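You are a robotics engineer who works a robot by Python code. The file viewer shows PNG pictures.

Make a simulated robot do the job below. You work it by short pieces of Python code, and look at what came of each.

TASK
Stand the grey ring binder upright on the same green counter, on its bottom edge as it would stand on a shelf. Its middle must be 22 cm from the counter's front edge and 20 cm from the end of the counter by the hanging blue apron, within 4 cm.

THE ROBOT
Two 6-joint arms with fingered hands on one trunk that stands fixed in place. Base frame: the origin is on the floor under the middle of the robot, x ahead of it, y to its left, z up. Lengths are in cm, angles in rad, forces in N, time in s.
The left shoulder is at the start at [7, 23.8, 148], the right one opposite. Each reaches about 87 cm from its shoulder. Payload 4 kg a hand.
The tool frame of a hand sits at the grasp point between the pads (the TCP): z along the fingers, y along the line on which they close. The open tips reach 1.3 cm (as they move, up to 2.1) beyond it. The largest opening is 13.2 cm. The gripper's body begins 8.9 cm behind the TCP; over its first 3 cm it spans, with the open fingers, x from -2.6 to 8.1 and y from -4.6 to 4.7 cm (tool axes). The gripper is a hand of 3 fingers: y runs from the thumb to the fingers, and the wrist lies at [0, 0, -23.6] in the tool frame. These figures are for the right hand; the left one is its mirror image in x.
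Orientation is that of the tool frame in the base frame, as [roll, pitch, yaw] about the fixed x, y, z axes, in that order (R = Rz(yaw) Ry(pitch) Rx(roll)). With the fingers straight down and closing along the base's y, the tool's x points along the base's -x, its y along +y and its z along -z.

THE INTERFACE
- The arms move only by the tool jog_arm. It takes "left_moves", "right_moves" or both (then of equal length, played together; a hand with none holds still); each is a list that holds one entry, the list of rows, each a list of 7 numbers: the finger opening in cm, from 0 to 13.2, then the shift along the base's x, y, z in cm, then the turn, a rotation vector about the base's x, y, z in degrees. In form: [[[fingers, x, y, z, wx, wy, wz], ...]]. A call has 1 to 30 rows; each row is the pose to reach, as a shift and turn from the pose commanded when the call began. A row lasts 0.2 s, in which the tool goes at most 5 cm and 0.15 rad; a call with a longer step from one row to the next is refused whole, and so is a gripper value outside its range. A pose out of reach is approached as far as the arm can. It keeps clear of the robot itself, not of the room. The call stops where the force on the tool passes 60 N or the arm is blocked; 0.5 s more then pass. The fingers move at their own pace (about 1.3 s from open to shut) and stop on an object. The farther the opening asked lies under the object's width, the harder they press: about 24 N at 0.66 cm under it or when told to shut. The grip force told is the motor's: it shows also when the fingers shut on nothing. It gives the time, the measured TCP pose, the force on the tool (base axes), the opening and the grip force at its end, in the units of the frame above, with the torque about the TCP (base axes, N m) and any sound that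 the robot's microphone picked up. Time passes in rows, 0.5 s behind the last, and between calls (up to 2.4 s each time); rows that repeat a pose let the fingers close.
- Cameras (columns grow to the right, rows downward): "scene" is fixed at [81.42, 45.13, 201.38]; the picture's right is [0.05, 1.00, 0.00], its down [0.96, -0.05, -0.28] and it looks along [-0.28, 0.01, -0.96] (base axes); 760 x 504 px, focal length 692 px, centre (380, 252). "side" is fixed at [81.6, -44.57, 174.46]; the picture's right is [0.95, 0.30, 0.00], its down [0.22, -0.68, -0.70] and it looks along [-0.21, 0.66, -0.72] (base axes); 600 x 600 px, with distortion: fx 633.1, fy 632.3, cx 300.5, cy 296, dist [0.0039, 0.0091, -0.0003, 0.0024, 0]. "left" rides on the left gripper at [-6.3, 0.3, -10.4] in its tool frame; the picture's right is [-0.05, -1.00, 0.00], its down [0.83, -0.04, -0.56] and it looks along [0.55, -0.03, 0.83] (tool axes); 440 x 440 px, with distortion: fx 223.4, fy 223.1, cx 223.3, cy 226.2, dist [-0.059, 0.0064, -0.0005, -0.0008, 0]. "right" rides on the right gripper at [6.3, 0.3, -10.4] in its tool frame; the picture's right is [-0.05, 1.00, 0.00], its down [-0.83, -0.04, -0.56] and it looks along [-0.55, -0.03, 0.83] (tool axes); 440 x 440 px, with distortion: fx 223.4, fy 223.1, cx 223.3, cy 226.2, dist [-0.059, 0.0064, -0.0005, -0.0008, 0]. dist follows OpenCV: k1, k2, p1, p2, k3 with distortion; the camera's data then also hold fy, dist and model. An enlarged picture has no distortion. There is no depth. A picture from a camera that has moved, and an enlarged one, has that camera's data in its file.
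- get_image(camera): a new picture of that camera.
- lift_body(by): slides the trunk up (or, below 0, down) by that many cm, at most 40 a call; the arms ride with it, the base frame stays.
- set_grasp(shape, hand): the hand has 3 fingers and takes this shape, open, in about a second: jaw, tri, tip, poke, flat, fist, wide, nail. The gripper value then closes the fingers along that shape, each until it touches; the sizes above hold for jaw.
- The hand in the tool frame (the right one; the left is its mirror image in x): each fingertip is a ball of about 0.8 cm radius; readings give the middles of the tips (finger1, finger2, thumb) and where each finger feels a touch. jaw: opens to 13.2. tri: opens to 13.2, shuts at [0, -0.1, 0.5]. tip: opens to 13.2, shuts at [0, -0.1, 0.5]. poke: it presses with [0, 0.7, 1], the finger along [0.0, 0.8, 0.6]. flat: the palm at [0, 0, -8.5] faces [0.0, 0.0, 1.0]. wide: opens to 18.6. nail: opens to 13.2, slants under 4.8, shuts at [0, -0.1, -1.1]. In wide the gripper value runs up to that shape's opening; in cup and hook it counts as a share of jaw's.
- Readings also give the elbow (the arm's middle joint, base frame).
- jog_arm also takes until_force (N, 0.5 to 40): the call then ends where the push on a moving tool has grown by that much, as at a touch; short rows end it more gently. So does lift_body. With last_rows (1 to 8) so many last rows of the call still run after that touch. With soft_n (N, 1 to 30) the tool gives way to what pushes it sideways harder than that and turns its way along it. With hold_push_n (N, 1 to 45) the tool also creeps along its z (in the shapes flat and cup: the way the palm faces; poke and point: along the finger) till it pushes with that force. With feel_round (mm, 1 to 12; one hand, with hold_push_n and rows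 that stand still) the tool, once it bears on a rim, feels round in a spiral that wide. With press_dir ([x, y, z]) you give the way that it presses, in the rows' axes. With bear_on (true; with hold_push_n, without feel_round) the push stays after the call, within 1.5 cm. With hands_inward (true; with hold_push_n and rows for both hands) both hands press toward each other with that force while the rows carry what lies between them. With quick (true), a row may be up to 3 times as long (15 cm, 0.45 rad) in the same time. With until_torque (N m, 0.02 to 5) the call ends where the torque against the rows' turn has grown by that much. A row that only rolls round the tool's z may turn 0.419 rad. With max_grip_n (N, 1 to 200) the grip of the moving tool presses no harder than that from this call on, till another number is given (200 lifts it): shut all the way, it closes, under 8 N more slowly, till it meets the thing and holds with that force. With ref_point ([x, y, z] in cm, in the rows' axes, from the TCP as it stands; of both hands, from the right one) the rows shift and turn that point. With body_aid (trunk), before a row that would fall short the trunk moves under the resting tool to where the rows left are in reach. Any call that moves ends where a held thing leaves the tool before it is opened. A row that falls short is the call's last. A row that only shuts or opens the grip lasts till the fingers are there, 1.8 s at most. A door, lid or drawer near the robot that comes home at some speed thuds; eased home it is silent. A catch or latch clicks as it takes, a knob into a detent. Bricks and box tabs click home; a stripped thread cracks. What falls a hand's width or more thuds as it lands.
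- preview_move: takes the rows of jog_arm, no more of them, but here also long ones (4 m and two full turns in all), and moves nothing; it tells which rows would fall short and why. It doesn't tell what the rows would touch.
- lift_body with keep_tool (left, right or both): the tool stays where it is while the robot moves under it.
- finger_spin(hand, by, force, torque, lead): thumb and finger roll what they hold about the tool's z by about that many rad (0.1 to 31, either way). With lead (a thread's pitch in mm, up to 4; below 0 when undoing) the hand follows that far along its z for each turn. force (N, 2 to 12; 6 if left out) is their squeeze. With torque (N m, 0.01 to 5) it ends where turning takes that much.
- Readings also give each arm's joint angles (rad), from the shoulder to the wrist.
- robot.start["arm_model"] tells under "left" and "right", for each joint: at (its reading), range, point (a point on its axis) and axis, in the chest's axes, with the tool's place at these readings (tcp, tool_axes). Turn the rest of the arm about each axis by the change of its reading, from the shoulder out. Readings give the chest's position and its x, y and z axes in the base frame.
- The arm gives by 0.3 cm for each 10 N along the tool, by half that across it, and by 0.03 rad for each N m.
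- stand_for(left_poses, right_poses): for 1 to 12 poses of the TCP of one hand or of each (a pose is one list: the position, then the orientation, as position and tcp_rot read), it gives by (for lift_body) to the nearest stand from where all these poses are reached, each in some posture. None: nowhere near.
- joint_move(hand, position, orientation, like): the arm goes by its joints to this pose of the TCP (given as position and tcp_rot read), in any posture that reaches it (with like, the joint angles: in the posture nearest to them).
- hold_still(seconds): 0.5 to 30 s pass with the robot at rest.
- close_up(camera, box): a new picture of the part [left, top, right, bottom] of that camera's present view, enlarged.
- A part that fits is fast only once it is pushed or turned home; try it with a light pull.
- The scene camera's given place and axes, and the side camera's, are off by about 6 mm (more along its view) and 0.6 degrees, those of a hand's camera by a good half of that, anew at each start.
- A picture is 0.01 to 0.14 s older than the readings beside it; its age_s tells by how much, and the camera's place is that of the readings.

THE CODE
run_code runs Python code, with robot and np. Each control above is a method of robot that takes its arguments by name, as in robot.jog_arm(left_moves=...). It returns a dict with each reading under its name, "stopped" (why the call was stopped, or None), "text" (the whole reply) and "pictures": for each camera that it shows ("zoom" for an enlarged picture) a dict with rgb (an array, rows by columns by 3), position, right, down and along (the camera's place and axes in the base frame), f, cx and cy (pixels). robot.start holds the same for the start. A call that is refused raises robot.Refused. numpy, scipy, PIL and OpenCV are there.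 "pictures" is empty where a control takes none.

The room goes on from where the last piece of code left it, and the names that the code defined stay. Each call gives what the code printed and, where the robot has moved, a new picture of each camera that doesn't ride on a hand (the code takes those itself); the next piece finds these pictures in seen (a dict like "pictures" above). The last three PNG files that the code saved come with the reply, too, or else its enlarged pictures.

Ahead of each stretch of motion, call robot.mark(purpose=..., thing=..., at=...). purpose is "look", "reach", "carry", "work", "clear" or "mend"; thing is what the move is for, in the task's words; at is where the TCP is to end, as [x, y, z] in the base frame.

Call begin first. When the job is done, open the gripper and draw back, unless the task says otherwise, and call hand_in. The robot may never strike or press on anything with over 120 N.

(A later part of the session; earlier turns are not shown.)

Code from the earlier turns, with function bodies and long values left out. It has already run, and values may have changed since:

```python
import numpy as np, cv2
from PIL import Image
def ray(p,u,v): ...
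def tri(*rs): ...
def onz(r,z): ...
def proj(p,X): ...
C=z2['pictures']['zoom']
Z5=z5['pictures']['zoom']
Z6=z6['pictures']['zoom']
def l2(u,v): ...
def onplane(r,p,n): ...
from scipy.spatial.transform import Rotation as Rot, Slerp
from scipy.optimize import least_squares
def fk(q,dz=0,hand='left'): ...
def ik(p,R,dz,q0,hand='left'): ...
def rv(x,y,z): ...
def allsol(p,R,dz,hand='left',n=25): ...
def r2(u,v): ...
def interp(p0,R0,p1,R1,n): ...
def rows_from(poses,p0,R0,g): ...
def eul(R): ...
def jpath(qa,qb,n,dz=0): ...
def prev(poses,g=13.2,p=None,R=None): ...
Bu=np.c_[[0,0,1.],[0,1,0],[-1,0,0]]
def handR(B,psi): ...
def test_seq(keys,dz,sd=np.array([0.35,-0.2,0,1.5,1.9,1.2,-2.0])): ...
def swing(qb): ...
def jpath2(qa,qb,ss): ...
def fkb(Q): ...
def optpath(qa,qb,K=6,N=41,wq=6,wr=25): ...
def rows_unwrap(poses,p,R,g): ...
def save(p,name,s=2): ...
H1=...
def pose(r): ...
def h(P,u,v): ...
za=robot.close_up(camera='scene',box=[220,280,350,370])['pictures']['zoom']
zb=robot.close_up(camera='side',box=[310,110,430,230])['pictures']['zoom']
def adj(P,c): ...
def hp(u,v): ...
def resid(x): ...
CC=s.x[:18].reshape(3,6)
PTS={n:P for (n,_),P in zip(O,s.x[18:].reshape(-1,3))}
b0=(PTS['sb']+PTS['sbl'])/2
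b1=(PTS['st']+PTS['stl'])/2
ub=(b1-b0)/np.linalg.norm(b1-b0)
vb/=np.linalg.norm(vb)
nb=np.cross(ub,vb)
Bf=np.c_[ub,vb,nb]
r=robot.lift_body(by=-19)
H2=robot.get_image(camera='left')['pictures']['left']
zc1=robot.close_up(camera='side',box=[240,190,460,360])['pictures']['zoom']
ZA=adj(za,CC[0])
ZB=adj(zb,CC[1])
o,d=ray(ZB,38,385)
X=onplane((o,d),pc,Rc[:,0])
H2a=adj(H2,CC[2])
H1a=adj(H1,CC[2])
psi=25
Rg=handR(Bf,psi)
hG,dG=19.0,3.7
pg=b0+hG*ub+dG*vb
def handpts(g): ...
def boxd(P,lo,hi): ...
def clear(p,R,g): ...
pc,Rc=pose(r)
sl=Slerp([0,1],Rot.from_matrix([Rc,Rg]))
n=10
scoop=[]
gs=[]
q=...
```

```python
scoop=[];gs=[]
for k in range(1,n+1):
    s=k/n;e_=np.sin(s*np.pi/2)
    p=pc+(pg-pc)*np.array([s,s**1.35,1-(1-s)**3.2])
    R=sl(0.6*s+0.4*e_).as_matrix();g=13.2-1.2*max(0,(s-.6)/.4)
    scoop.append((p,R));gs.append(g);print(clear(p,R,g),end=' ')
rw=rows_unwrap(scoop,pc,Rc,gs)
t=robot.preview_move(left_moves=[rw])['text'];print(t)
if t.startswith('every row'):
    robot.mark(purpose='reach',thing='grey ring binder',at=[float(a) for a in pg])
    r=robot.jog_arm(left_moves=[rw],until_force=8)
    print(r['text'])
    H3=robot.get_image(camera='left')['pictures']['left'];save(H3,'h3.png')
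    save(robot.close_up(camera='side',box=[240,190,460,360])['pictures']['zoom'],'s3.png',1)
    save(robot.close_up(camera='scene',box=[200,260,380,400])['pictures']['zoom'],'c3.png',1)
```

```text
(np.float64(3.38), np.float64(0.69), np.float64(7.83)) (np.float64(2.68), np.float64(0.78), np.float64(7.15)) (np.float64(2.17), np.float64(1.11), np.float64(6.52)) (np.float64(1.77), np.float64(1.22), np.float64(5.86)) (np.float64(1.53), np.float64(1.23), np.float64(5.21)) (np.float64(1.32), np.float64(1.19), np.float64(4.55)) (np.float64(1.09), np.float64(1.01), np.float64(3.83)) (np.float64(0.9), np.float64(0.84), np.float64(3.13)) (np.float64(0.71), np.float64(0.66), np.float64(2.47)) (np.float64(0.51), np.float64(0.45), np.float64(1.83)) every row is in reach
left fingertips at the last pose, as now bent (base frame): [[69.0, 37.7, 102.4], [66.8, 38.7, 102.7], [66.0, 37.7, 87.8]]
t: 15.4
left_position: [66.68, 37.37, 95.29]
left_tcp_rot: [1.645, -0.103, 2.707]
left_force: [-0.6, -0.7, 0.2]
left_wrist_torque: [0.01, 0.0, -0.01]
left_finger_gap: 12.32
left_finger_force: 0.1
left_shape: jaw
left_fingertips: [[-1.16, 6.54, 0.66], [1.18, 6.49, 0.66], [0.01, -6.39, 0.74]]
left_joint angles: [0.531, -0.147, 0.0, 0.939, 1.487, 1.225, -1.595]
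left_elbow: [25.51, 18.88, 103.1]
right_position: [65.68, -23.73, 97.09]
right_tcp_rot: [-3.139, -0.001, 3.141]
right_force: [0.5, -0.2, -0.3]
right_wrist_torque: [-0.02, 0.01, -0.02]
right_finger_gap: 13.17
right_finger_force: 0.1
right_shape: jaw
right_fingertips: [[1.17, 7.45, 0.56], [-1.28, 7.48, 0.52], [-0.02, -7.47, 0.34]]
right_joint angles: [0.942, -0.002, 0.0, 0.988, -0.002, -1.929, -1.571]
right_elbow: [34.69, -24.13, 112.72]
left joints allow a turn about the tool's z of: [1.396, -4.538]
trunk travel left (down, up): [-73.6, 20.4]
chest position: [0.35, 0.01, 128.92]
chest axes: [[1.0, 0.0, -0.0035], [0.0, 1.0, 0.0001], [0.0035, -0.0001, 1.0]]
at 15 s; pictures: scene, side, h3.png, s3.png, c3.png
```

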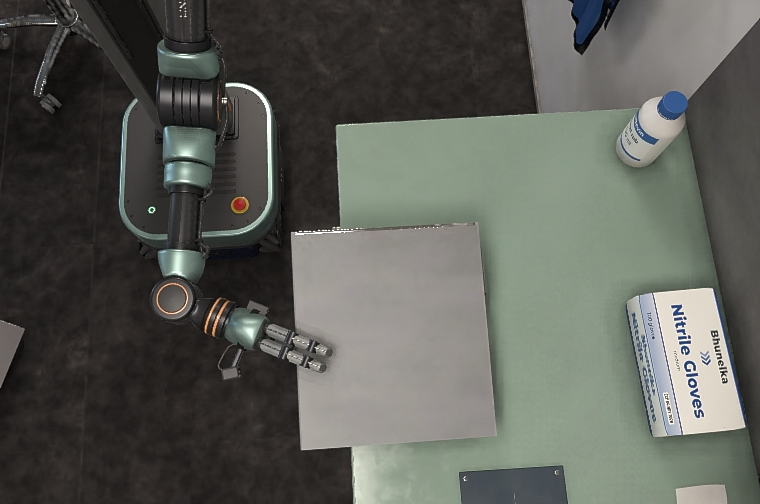

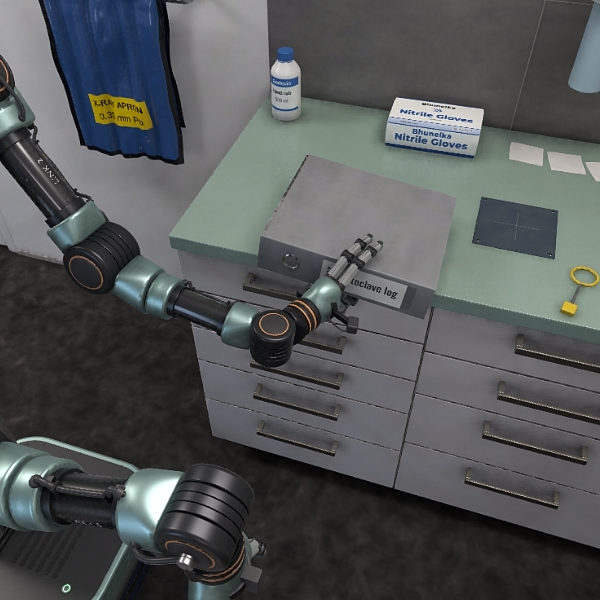

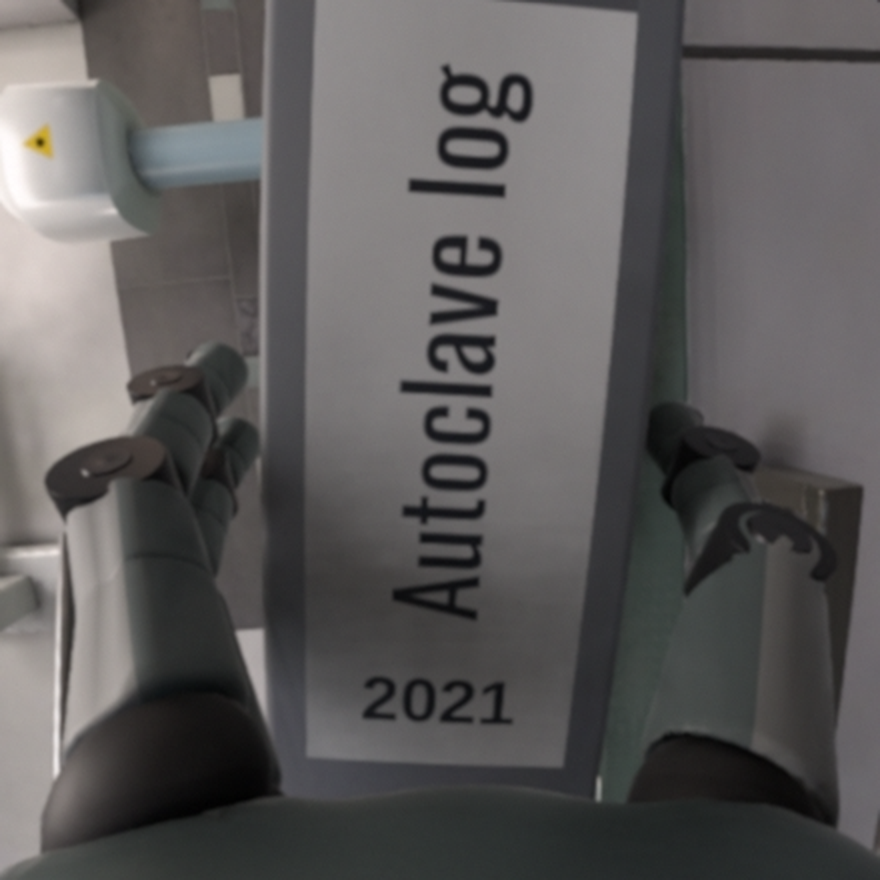

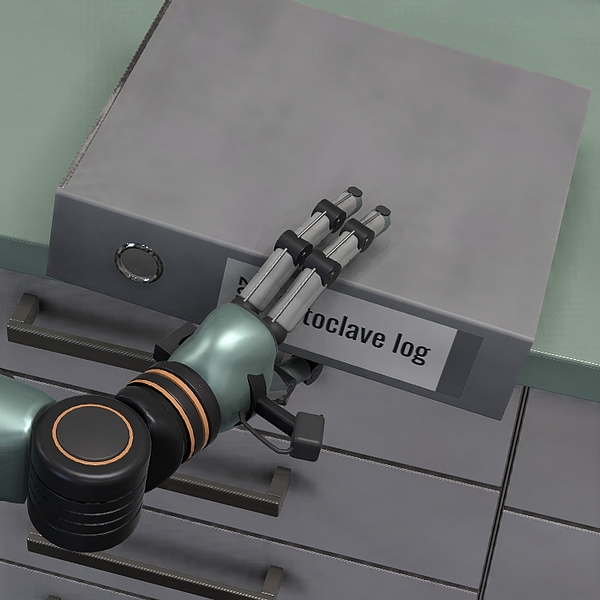

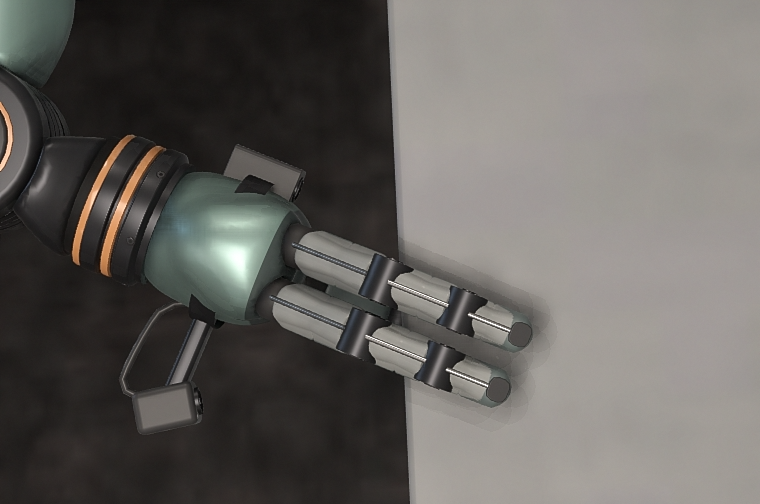

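```python
robot.mark(purpose='reach',thing='grey ring binder',at=[66.8,37.8,95.35])
r=robot.jog_arm(left_moves=[[[10,0.1,0.4,0.05,0,0,0],[0,0.1,0.4,0.05,0,0,0],[0,0.1,0.4,0.05,0,0,0],[0,0.1,0.4,0.05,0,0,0]]])
print(r['text'])
H4=robot.get_image(camera='left')['pictures']['left'];save(H4,'h4.png')
save(robot.close_up(camera='side',box=[240,140,480,360])['pictures']['zoom'],'s4.png',1)
```

```text
t: 19.4
left_position: [66.82, 38.01, 95.25]
left_tcp_rot: [1.646, -0.103, 2.708]
left_force: [-0.1, 1.0, 0.3]
left_mean force: [0.44, 0.49, 0.35]
left_wrist_torque: [0.06, -0.06, 0.01]
left_finger_gap: 6.97
left_finger_force: 23.9
left_shape: jaw
left_fingertips: [[-1.16, 4.49, 0.45], [1.2, 4.43, 0.57], [0.14, -4.23, 0.42]]
left_touch: [[-1.14, 3.92, 0.51], [1.05, 3.89, 0.51], [0.05, -3.7, 0.42]]
left_joint angles: [0.534, -0.138, 0.0, 0.937, 1.496, 1.22, -1.597]
left_elbow: [25.43, 19.55, 103.33]
right_position: [65.69, -23.7, 97.09]
right_tcp_rot: [-3.139, -0.001, 3.141]
right_force: [0.6, -0.2, 0.3]
right_mean force: [-0.1, 0.09, -0.09]
right_wrist_torque: [0.01, 0.01, -0.01]
right_finger_gap: 13.17
right_finger_force: 0.1
right_shape: jaw
right_fingertips: [[1.17, 7.45, 0.56], [-1.28, 7.48, 0.52], [-0.02, -7.47, 0.34]]
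right_joint angles: [0.942, -0.002, 0.0, 0.986, -0.002, -1.929, -1.571]
right_elbow: [34.69, -24.13, 112.72]
left joints allow a turn about the tool's z of: [1.396, -4.538]
trunk travel left (down, up): [-73.6, 20.4]
chest position: [0.36, 0.04, 128.92]
chest axes: [[1.0, 0.0001, -0.0035], [-0.0001, 1.0, -0.0002], [0.0035, 0.0002, 1.0]]
at 19 s; pictures: scene, side, h4.png, s4.png
```

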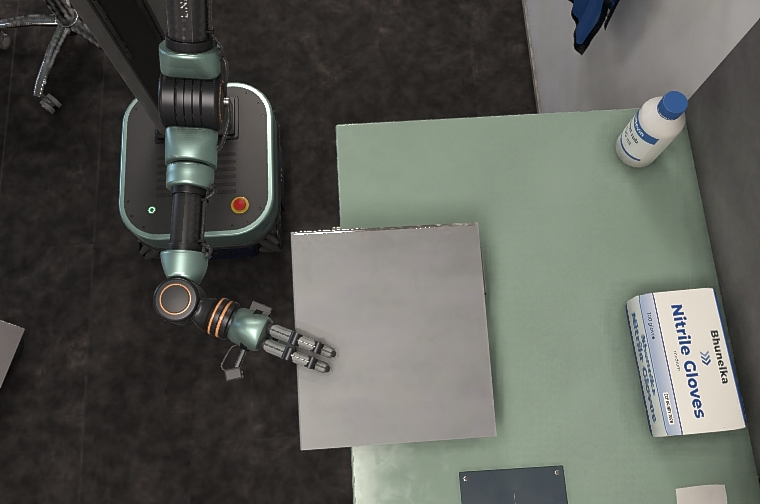

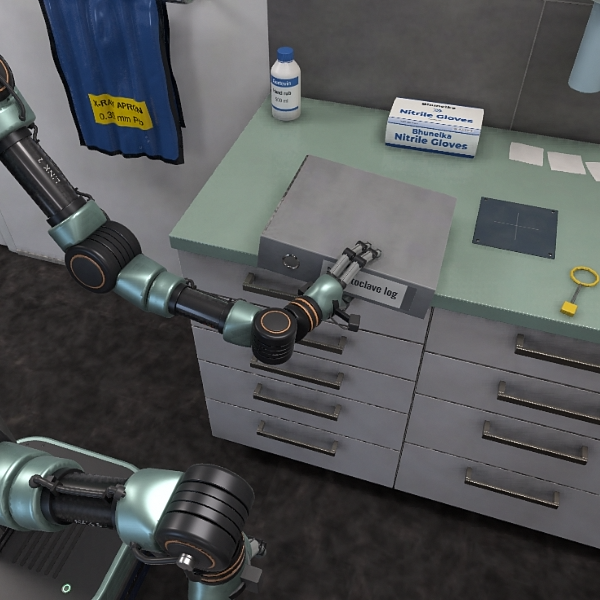

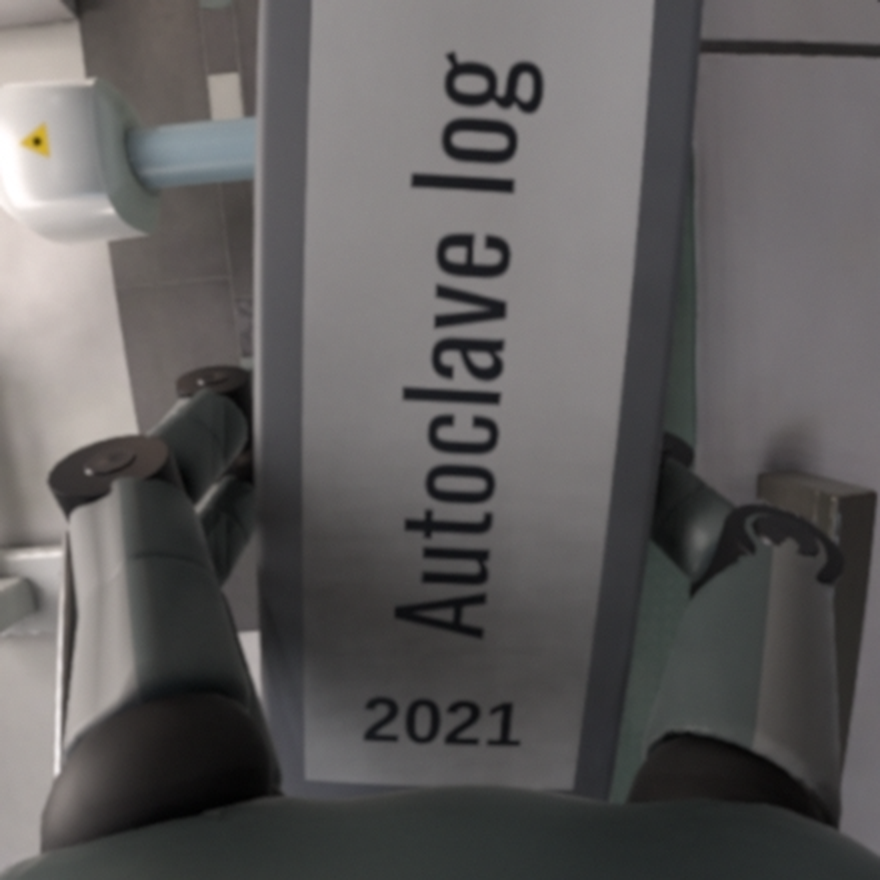

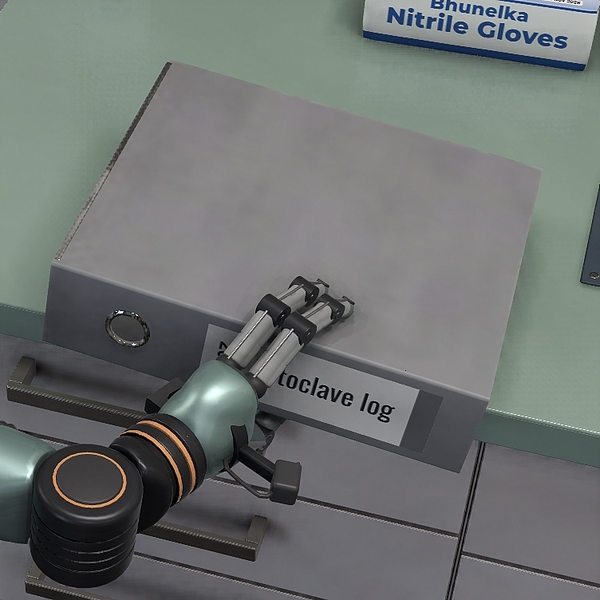

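```python
pG,RG=pose(r)
robot.mark(purpose='carry',thing='grey ring binder',at=[45,53,109])
r=robot.jog_arm(left_moves=[[[0,0,0,z,0,0,0] for z in (0.4,1.0,1.8,2.7,3.5,4.0)]])
print(r['text'])
H5=robot.get_image(camera='left')['pictures']['left'];save(H5,'h5.png')
S5=robot.close_up(camera='side',box=[240,120,480,360])['pictures']['zoom'];save(S5,'s5.png',1)
C5=robot.close_up(camera='scene',box=[270,200,520,470])['pictures']['zoom'];save(C5,'c5.png',1)
```

```text
t: 21.7
left_position: [66.87, 38.03, 99.44]
left_tcp_rot: [1.654, -0.11, 2.71]
left_force: [0.1, 0.1, -11.6]
left_wrist_torque: [-1.21, -0.06, 0.05]
left_finger_gap: 6.94
left_finger_force: 23.6
left_shape: jaw
left_fingertips: [[-1.27, 4.19, 0.56], [1.19, 4.09, 0.59], [0.02, -4.6, 0.31]]
left_touch: [[-1.22, 3.67, 0.54], [1.18, 3.5, 0.47], [-0.01, -4.14, 0.4]]
left_joint angles: [0.513, -0.152, 0.0, 1.108, 1.543, 1.222, -1.765]
left_elbow: [25.15, 19.09, 102.87]
right_position: [65.81, -23.72, 97.09]
right_tcp_rot: [-3.139, -0.003, 3.141]
right_force: [-0.4, 0.0, -0.4]
right_wrist_torque: [-0.04, 0.02, -0.03]
right_finger_gap: 13.17
right_finger_force: 0.0
right_shape: jaw
right_fingertips: [[1.17, 7.45, 0.56], [-1.28, 7.48, 0.52], [-0.02, -7.47, 0.34]]
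right_joint angles: [0.941, 0.0, 0.0, 0.991, -0.002, -1.93, -1.571]
right_elbow: [34.83, -23.61, 112.35]
left joints allow a turn about the tool's z of: [1.222, -4.712]
trunk travel left (down, up): [-73.6, 20.4]
chest position: [0.58, 0.01, 129.14]
chest axes: [[1.0, 0.0, -0.005], [0.0, 1.0, -0.001], [0.005, 0.001, 1.0]]
at 22 s; pictures: scene, side, h5.png, s5.png, c5.png
```

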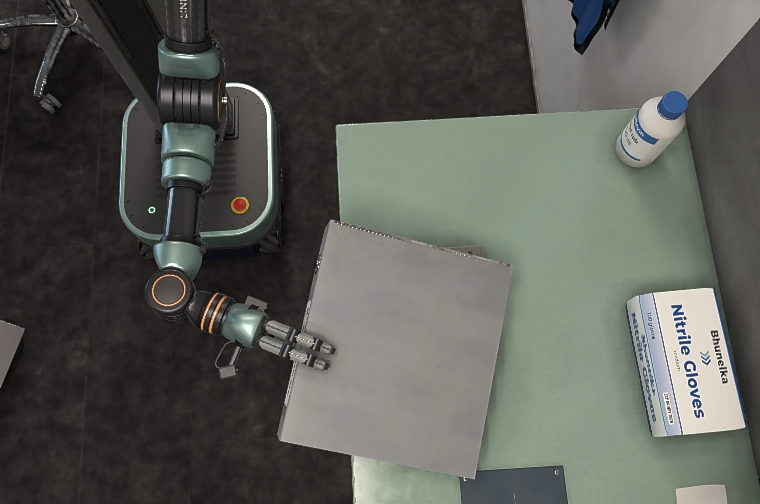

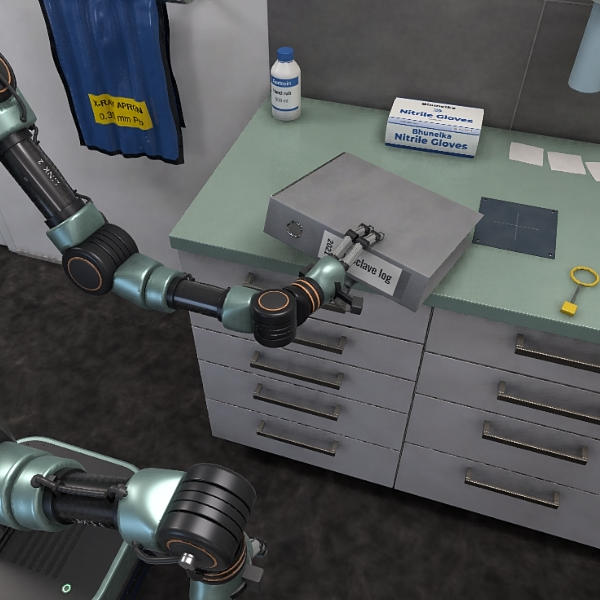

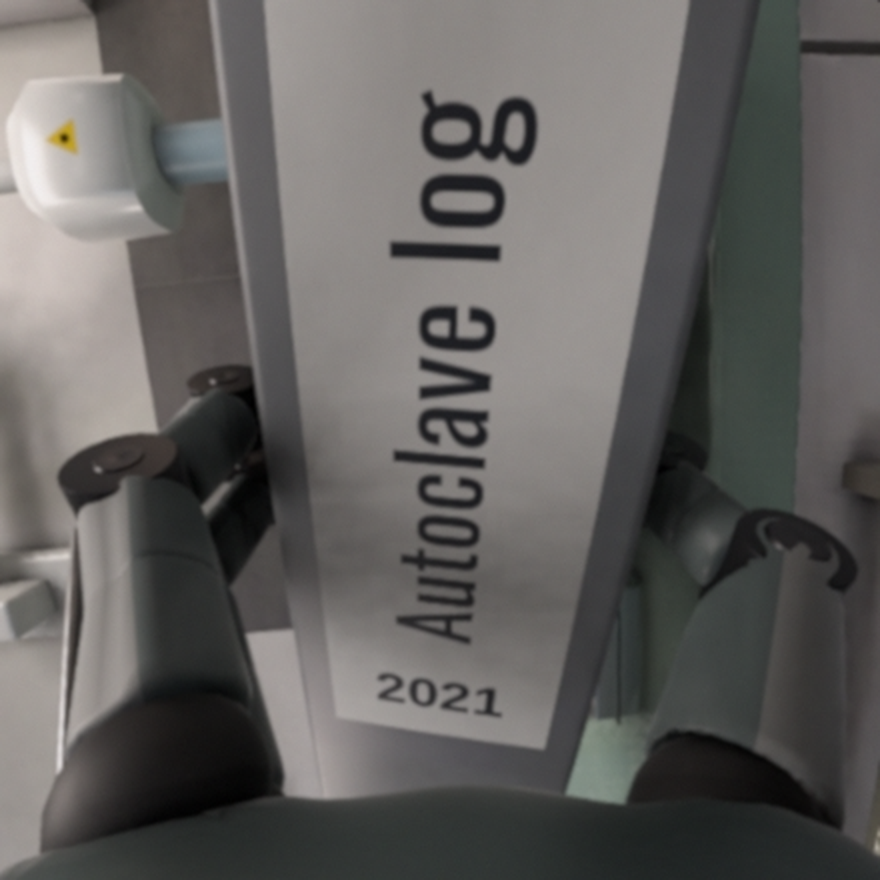

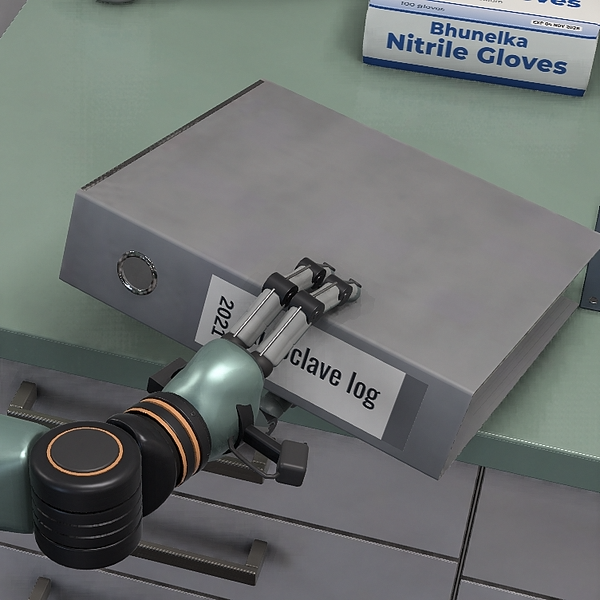

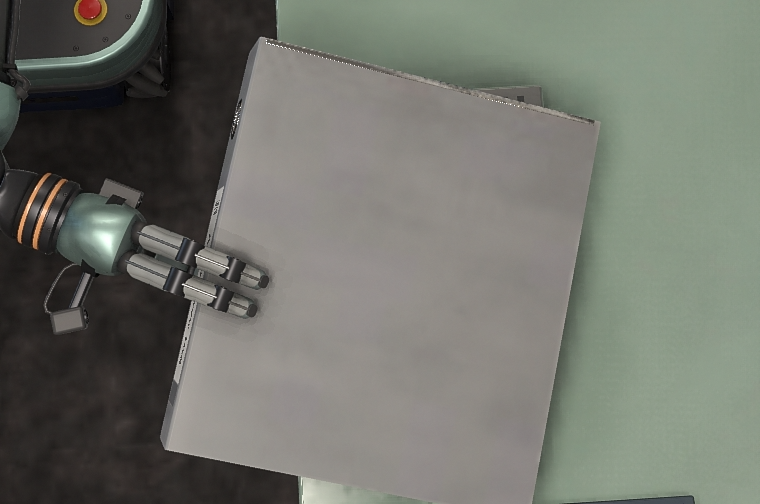

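```python
BP={k:(PTS[k]-b0)@Bf for k in ('sb','st','ot','ob','sbl','stl')}
BP['obl']=np.array([0,28.4,BP['sbl'][2]+0.6]);BP['otl']=np.array([31.8,28.4,BP['stl'][2]+0.6])
print({k:v.round(2) for k,v in BP.items()})
def fitB(obs,p_init,R_init):
    def f(x):
        R=Rot.from_rotvec(x[3:]).as_matrix()@R_init;out=[]
        for k,ci,P,uv in obs:
            o,d=ray(adj(P,CC[ci]),*uv);out+=list(np.cross(x[:3]+R@BP[k]-o,d))
        return out
    s=least_squares(f,np.r_[p_init,0,0,0]);R=Rot.from_rotvec(s.x[3:]).as_matrix()@R_init
    print('rms',np.sqrt(np.mean(s.fun**2)).round(2));return s.x[:3],R
o5,B5=fitB([('sb',0,C5,(262,38)),('ob',0,C5,(600,122)),('st',0,C5,(166,450)),('ot',0,seen['scene'],(475,478)),('sb',1,S5,(77,192)),('ob',1,S5,(263,80)),('st',1,S5,(473,394)),('sbl',1,S5,(59,278)),('stl',1,S5,(438,479))],b0,Bf)
print(B5.round(3));print({k:(o5+B5@v).round(1) for k,v in BP.items()})
p5,R5=pose(r)
print('tcp in binder',((p5-o5)@B5).round(2),'touch',[((p5+R5@np.array(t)-o5)@B5).round(2) for t in r['left_touch']])
print('before',[((pG+RG@np.array(t)-b0)@Bf).round(2) for t in [[-1.14, 3.92, 0.51], [1.05, 3.89, 0.51], [0.05, -3.7, 0.42]]])
save(robot.close_up(camera='scene',box=[420,220,530,290])['pictures']['zoom'],'a.png',1)
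save(robot.close_up(camera='side',box=[400,190,510,320])['pictures']['zoom'],'b.png',1)
save(robot.close_up(camera='left',box=[260,230,400,410])['pictures']['zoom'],'c.png',2)
```

```text
{'sb': array([-0.01,  0.05,  3.82]), 'st': array([31.75,  0.1 ,  3.82]), 'ot': array([31.73, 28.6 ,  3.06]), 'ob': array([-1.000e-02,  2.846e+01,  3.200e+00]), 'sbl': array([ 0.01, -0.05, -3.82]), 'stl': array([31.83, -0.1 , -3.82]), 'obl': array([ 0.  , 28.4 , -3.22]), 'otl': array([31.8 , 28.4 , -3.22])}
rms 0.05
[[ 0.959  0.242  0.15 ]
 [-0.265  0.951  0.162]
 [-0.104 -0.195  0.975]]
{'sb': array([ 48.1,  40.4, 105.5]), 'st': array([ 78.5,  32. , 102.2]), 'ot': array([85.3, 59. , 95.9]), 'ob': array([54.8, 67.3, 99.4]), 'sbl': array([46.9, 39. , 98.1]), 'stl': array([77.4, 30.5, 94.8]), 'obl': array([53.9, 66.2, 93.1]), 'otl': array([84.3, 57.7, 89.8])}
tcp in binder [19.27  3.58  0.35] touch [array([20.63,  3.43,  4.01]), array([18.25,  3.76,  3.93]), array([19.27,  4.51, -3.7 ])]
before [array([20.39,  4.01,  3.83]), array([18.4 ,  4.94,  3.79]), array([19.31,  4.42, -3.8 ])]
at 22 s; pictures: a.png, b.png, c.png
```

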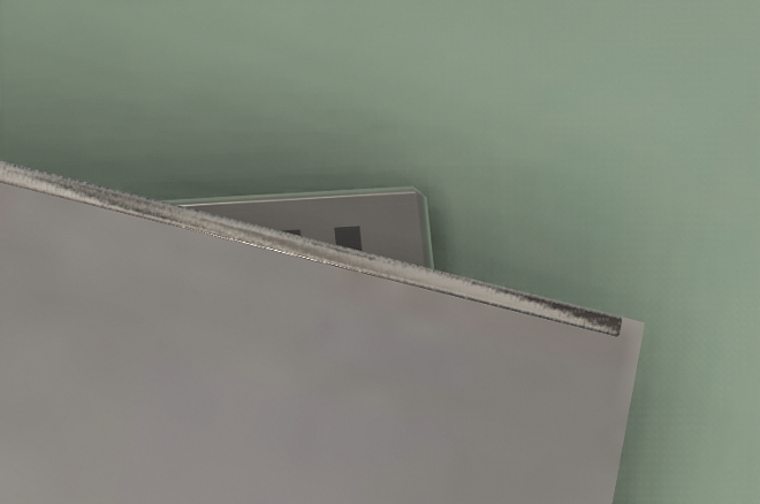

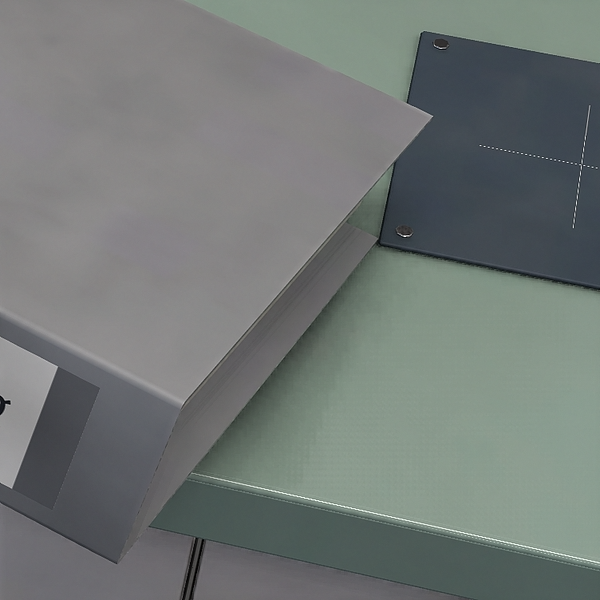

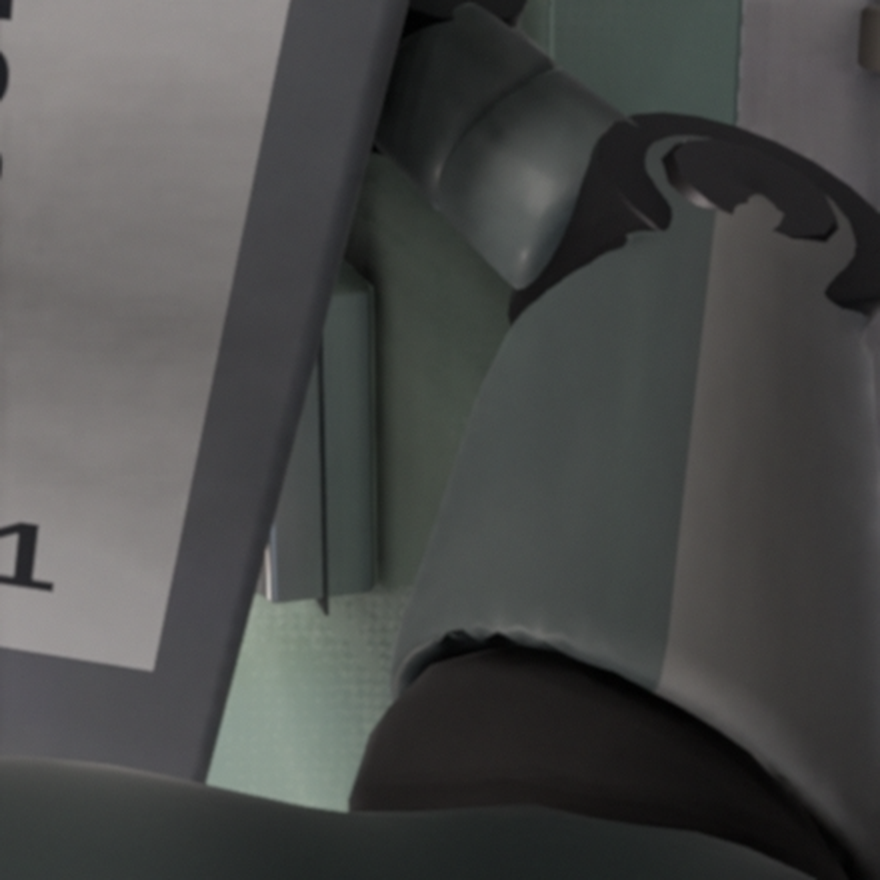

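```python
za_=robot.close_up(camera='scene',box=[420,220,530,290])['pictures']['zoom']
zc_=robot.close_up(camera='left',box=[260,230,400,410])['pictures']['zoom']
for z in (93.7,): print('box top',[onz(ray(adj(za_,CC[0]),*q),z) for q in [(416,187),(428,197),(165,202),(434,266)]],[onz(ray(adj(Z6,CC[0]),*q),z) for q in [(338,133),(361,365)]])
print('box foot',[onz(ray(adj(zc_,CC[2]),*hp(*q)),90) for q in [(375,590),(374,288)]])
def Bof(al,be,ga): return rv(0,0,ga)@rv(-be,0,0)@rv(0,-al,0)
def angs(B):
    v=B[:,1];be=np.degrees(np.arcsin(-v[2]));ga=np.degrees(np.arctan2(-v[0],v[1]))
    M=(rv(0,0,ga)@rv(-be,0,0)).T@B
    return np.array([np.degrees(np.arctan2(M[2,0],M[0,0])),be,ga])
print(angs(B5))
uu,vv=np.meshgrid(np.linspace(0,31.8,65),np.linspace(0,28.4,58))
COV=np.c_[uu.ravel(),vv.ravel(),-3.82+0.6*vv.ravel()/28.4]
COV=np.r_[COV,np.c_[np.zeros(58),np.linspace(0,28.4,58),np.linspace(3.82,3.2,58)]]
BOXlo,BOXhi=np.array([49,44,90.]),np.array([57.5,64,93.7])
def gaps(o,B):
    W=o+COV@B.T
    return round(float(boxd(W,BOXlo,BOXhi).min()),1),round(float(W[W[:,1]>41][:,2].min()-90),1)
print(gaps(o5,B5))
tB=(p5-o5)@B5;RB=B5.T@R5
a5=angs(B5);c5=o5+B5@BP['obl']
a1=np.array([7,27,-12.]);c1=np.array([52,68,96.5])
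q=np.array(r['left_joint angles']);st1=[]
N=14
for k in range(1,N+1):
    s=k/N;e_=(1-np.cos(np.pi*s))/2
    B=Bof(*(a5+(a1-a5)*e_));c=c5+(c1-c5)*np.array([e_**2,e_**2,1-(1-e_)**1.6])
    o=c-B@BP['obl'];p=o+B@tB;R=B@RB;st1.append((p,R))
    q,e=ik(p,R,-19,q);print(p.round(1),gaps(o,B),q.round(2),round(e,2))
print(robot.preview_move(left_moves=[rows_unwrap(st1,p5,R5,0)])['text'])
```

```text
box top [array([49.76, 63.57, 93.7 ]), array([50.02, 63.83, 93.7 ]), array([49.78, 57.68, 93.7 ]), array([51.7, 63.8, 93.7])] [array([49.91, 63.79, 93.7 ]), array([57.53, 63.75, 93.7 ])]
box foot [array([49.73, 45.83, 90.  ]), array([57.29, 45.78, 90.  ])]
[ -6.07194394  11.24444806 -14.26439973]
(0.0, -0.2)
[66.9 38.1 99.6] (0.0, -0.0) [ 0.53 -0.15  0.    1.07  1.55  1.22 -1.76] 0.0
[ 66.9  38.2 100.2] (0.0, 0.4) [ 0.54 -0.15  0.    1.1   1.57  1.23 -1.77] 0.0
[ 67.   38.4 101.2] (0.0, 1.2) [ 0.54 -0.14  0.    1.13  1.6   1.23 -1.8 ] 0.0
[ 67.1  38.8 102.4] (0.4, 2.1) [ 0.55 -0.14  0.    1.17  1.64  1.24 -1.84] 0.0
[ 67.1  39.2 103.9] (1.0, 3.2) [ 0.56 -0.13  0.    1.21  1.68  1.26 -1.88] 0.0
[ 67.1  39.9 105.5] (1.5, 4.4) [ 0.58 -0.12  0.    1.26  1.74  1.28 -1.92] 0.0
[ 67.1  40.6 107. ] (2.1, 5.4) [ 0.6  -0.11  0.    1.3   1.79  1.3  -1.95] 0.0
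[ 67.   41.4 108.5] (2.7, 5.8) [ 0.62 -0.09  0.    1.33  1.85  1.33 -1.99] 0.0
[ 66.9  42.3 109.9] (3.2, 6.0) [ 0.64 -0.07  0.    1.36  1.9   1.36 -2.01] 0.0
[ 66.7  43.2 111. ] (3.7, 6.3) [ 0.66 -0.05  0.    1.38  1.94  1.39 -2.03] 0.0
[ 66.5  44.  111.9] (4.0, 6.4) [ 0.68 -0.03  0.    1.4   1.98  1.42 -2.05] 0.0
[ 66.4  44.6 112.5] (4.2, 6.5) [ 0.69 -0.01  0.    1.41  2.01  1.43 -2.05] 0.0
[ 66.3  45.  112.9] (4.3, 6.5) [ 0.7   0.    0.    1.42  2.03  1.45 -2.06] 0.0
[ 66.2  45.1 113. ] (4.3, 6.5) [ 0.7   0.01  0.    1.42  2.04  1.45 -2.06] 0.0
every row is in reach
left fingertips at the last pose, as now bent (base frame): [[67.4, 46.6, 116.8], [65.2, 47.3, 116.4], [66.5, 43.7, 108.5]]
at 22 s; pictures: scene, side, 104_zoom.png, 105_zoom.png
```

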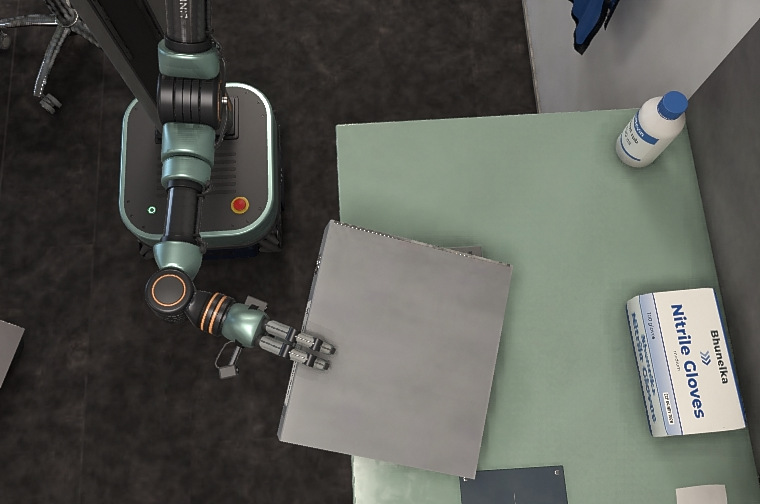

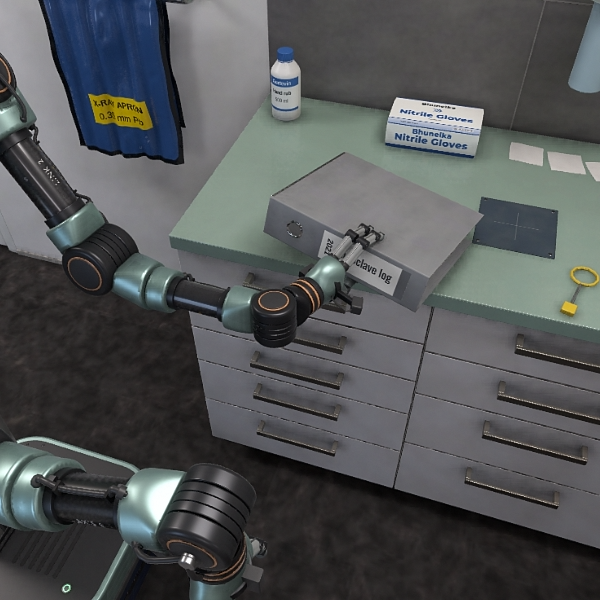

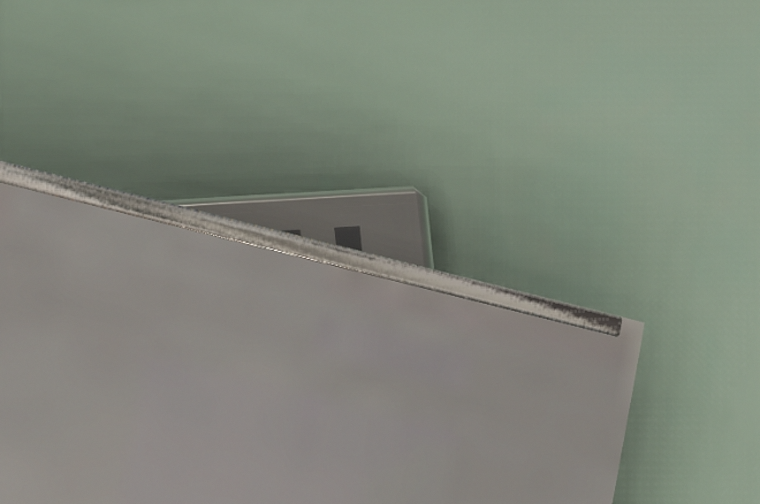

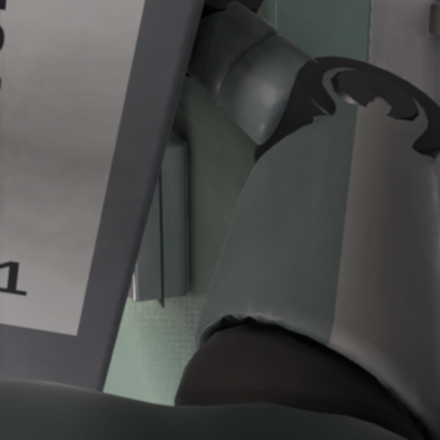

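```python
r=robot.hold_still(seconds=0.5)
print('\n'.join(l for l in r['text'].split('\n') if l.startswith('left') or l.startswith('t:') or 'sound' in l))
H6=robot.get_image(camera='left')['pictures']['left']
print(np.abs(H6['rgb'].astype(float)-H5['rgb']).mean())
Image.fromarray(np.hstack([H5['rgb'],H6['rgb']])).save('a.png')
```

```text
t: 22.2
left_position: [66.84, 38.02, 99.41]
left_tcp_rot: [1.651, -0.109, 2.71]
left_force: [0.2, 0.5, -12.0]
left_mean force: [-0.34, 0.19, -11.48]
left_wrist_torque: [-1.17, -0.07, 0.06]
left_finger_gap: 6.94
left_finger_force: 23.7
left_shape: jaw
left_fingertips: [[-1.27, 4.19, 0.56], [1.19, 4.09, 0.59], [0.02, -4.6, 0.31]]
left_touch: [[-1.14, 3.58, 0.51], [1.03, 3.46, 0.48], [0.03, -4.07, 0.37]]
left_joint angles: [0.513, -0.152, 0.0, 1.108, 1.539, 1.223, -1.761]
left_elbow: [25.18, 18.83, 102.95]
13.79879476584022
at 22 s; pictures: scene, side, a.png
```

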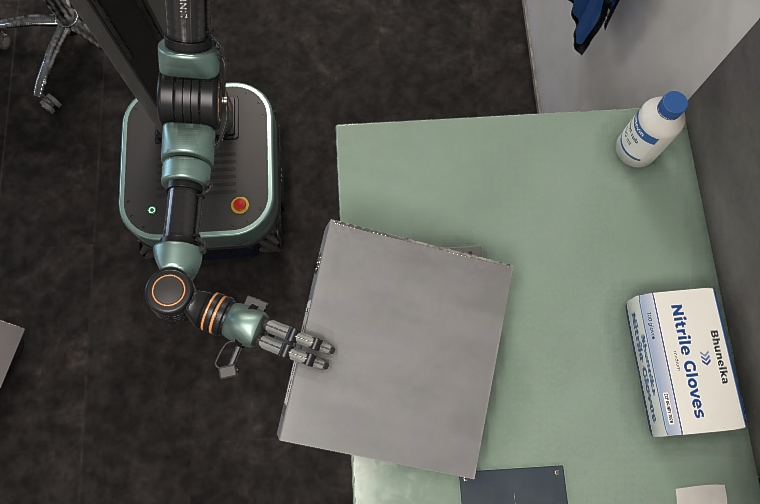

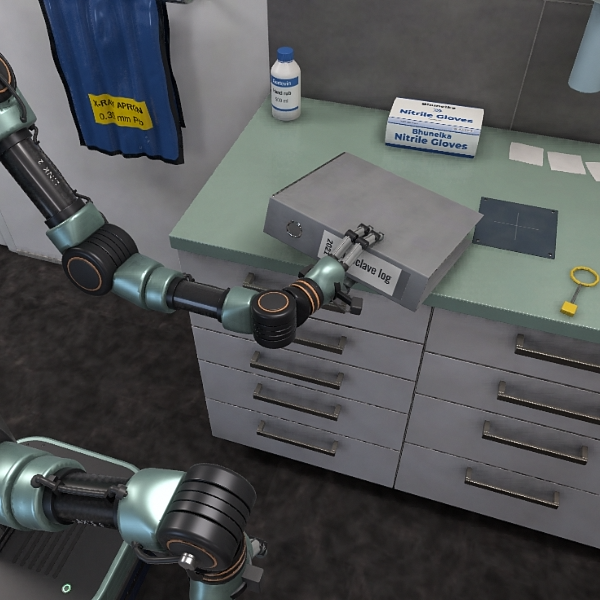

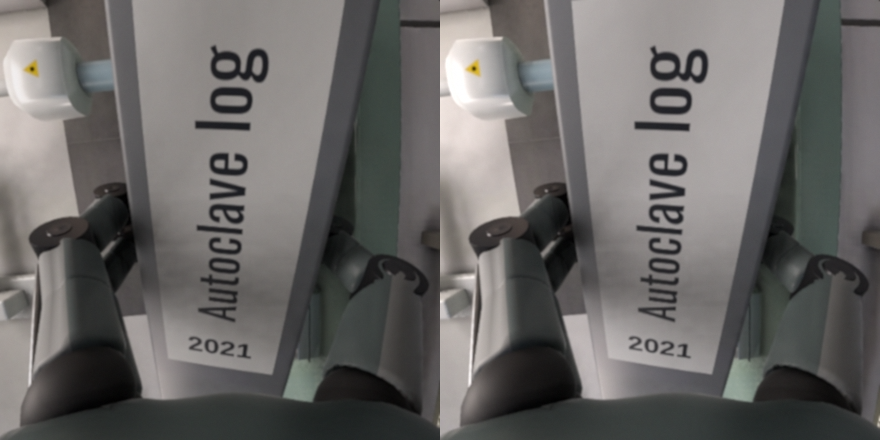

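```python
a1=np.array([10,28,-12.]);c1=np.array([52.5,68,95.8])
st1=[];N=14
for k in range(1,N+1):
    s=k/N;e_=(1-np.cos(np.pi*s))/2
    B=Bof(*(a5+(a1-a5)*e_));c=c5+(c1-c5)*np.array([e_**2,e_**2,1-(1-e_)**2.2])
    o=c-B@BP['obl'];st1.append((o+B@tB,B@RB));print(gaps(o,B),end='')
robot.mark(purpose='carry',thing='grey ring binder',at=[44,52.5,109.3])
r=robot.jog_arm(left_moves=[rows_unwrap(st1,p5,R5,0)])
def show(r): print('\n'+'\n'.join(l for l in r['text'].split('\n') if not l.startswith(('right','chest'))))
show(r)
H7=robot.get_image(camera='left')['pictures']['left'];save(H7,'h7.png')
S7=robot.close_up(camera='side',box=[240,70,520,350])['pictures']['zoom'];save(S7,'s7.png',1)
C7=robot.close_up(camera='scene',box=[260,190,620,500])['pictures']['zoom'];save(C7,'c7.png',1)
print({k:(proj(adj(S7,CC[1]),o+B@v).round(),proj(adj(C7,CC[0]),o+B@v).round()) for k,v in BP.items()})
```

```text
(0.0, -0.0)(0.0, 0.5)(0.0, 1.4)(0.5, 2.5)(1.0, 3.7)(1.6, 4.9)(2.1, 5.2)(2.6, 5.5)(3.0, 5.6)(3.2, 5.7)(3.4, 5.8)(3.6, 5.8)(3.7, 5.8)(3.7, 5.8)
t: 25.4
left_position: [66.59, 45.72, 113.54]
left_tcp_rot: [1.901, 0.197, 2.854]
left_force: [0.3, -0.4, -11.2]
left_wrist_torque: [-1.05, -0.1, 0.0]
left_finger_gap: 6.98
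left_finger_force: 24.5
left_shape: jaw
left_fingertips: [[-1.27, 4.19, 0.56], [1.19, 4.09, 0.59], [-0.01, -4.73, 0.33]]
left_touch: [[-1.17, 3.68, 0.44], [1.06, 3.43, 0.52], [0.02, -4.11, 0.36]]
left_joint angles: [0.709, 0.017, 0.0, 1.436, 2.051, 1.464, -2.018]
left_elbow: [30.26, 24.17, 106.53]
left joints allow a turn about the tool's z of: [0.873, -4.887]
trunk travel left (down, up): [-73.6, 20.4]
{'sb': (array([ 75., 125.]), array([276.,  -9.])), 'st': (array([460., 163.]), array([245., 384.])), 'ot': (array([531., 166.]), array([554., 440.])), 'ob': (array([210., 133.]), array([542.,  85.])), 'sbl': (array([ 68., 219.]), array([233.,  27.])), 'stl': (array([445., 269.]), array([196., 399.])), 'obl': (array([204., 198.]), array([497., 109.])), 'otl': (array([520., 236.]), array([502., 447.]))}
at 25 s; pictures: scene, side, h7.png, s7.png, c7.png
```

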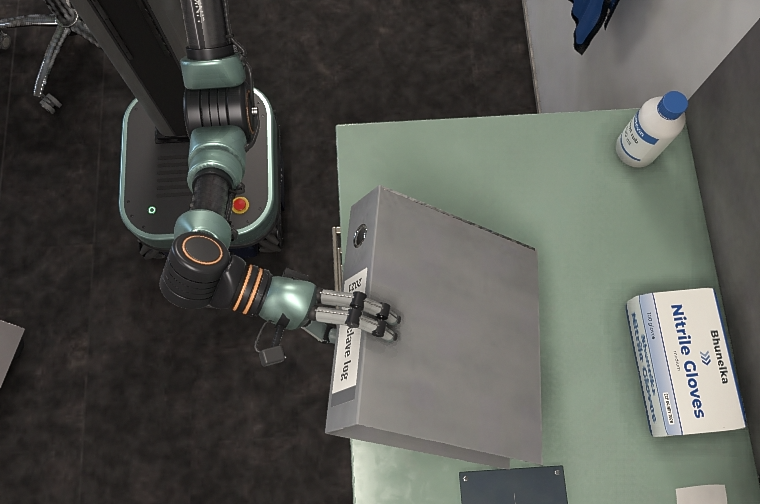

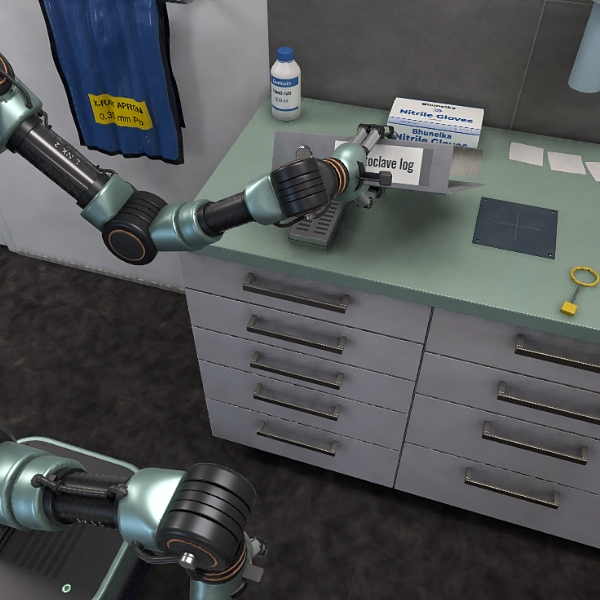

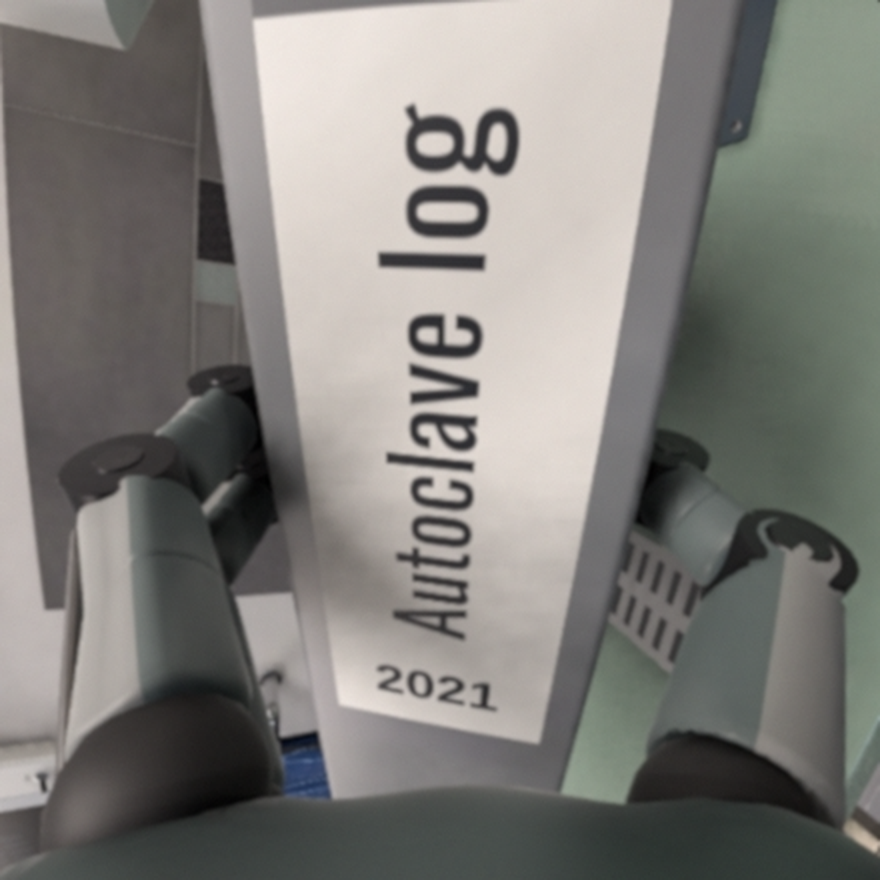

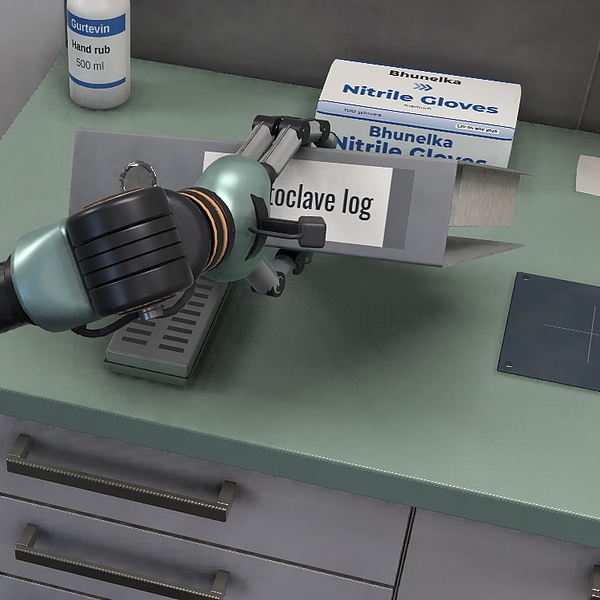

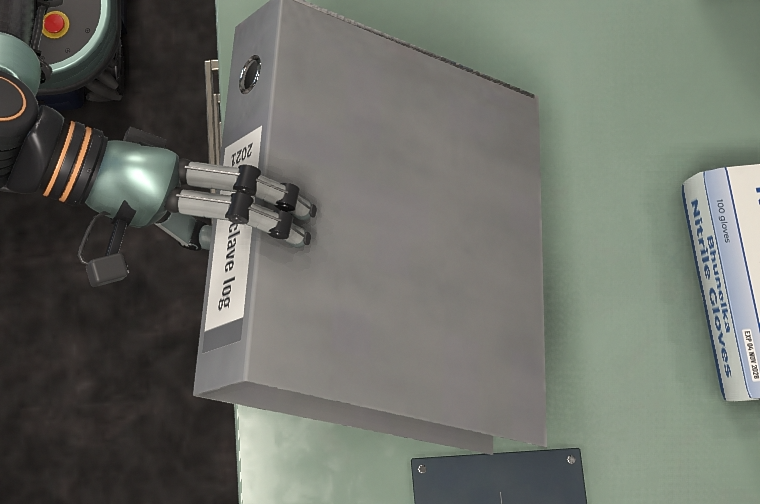

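```python
o7,B7=fitB([('sb',0,seen['scene'],(380,186)),('ob',0,C7,(539,97)),('st',0,C7,(245,381)),('ot',0,C7,(547,446)),('stl',0,C7,(194,396)),('otl',0,C7,(494,453)),('sb',1,S7,(76,129)),('st',1,S7,(457,163)),('stl',1,S7,(443,267)),('ot',1,S7,(531,175)),('otl',1,S7,(525,246))],o,B)
p7,R7=pose(r)
print(angs(B7).round(1),{k:(o7+B7@v).round(1) for k,v in BP.items()},gaps(o7,B7))
print('otl tri',(tri(ray(adj(C7,CC[0]),494,453),ray(adj(S7,CC[1]),525,246))[0]-o7)@B7)
tB=(p7-o7)@B7;RB=B7.T@R7
print('tcp in binder',tB.round(2),'touch',[((p7+R7@np.array(t)-o7)@B7).round(2) for t in r['left_touch']]);print(RB.round(2))
```

```text
rms 0.06
[ 11.7  29.5 -13.8] {'sb': array([ 46.7,  47.5, 114.5]), 'st': array([ 77.7,  43.1, 120.1]), 'ot': array([ 83.6,  66.8, 105.4]), 'ob': array([ 52.7,  71.1, 100. ]), 'sbl': array([ 47.3,  43.4, 108.1]), 'stl': array([ 78.3,  39. , 113.7]), 'obl': array([53.2, 67.8, 94.5]), 'otl': array([ 84.2,  63.4, 100.1])} (2.6, 4.5)
otl tri [31.82084737 28.45270248 -3.25433262]
tcp in binder [19.46  3.21  0.49] touch [array([20.78,  2.87,  4.12]), array([18.58,  3.29,  4.01]), array([19.36,  4.26, -3.51])]
[[-0.99  0.03  0.14]
 [ 0.14 -0.17  0.98]
 [ 0.05  0.99  0.16]]
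at 25 s; pictures: none, as the robot has not moved
```

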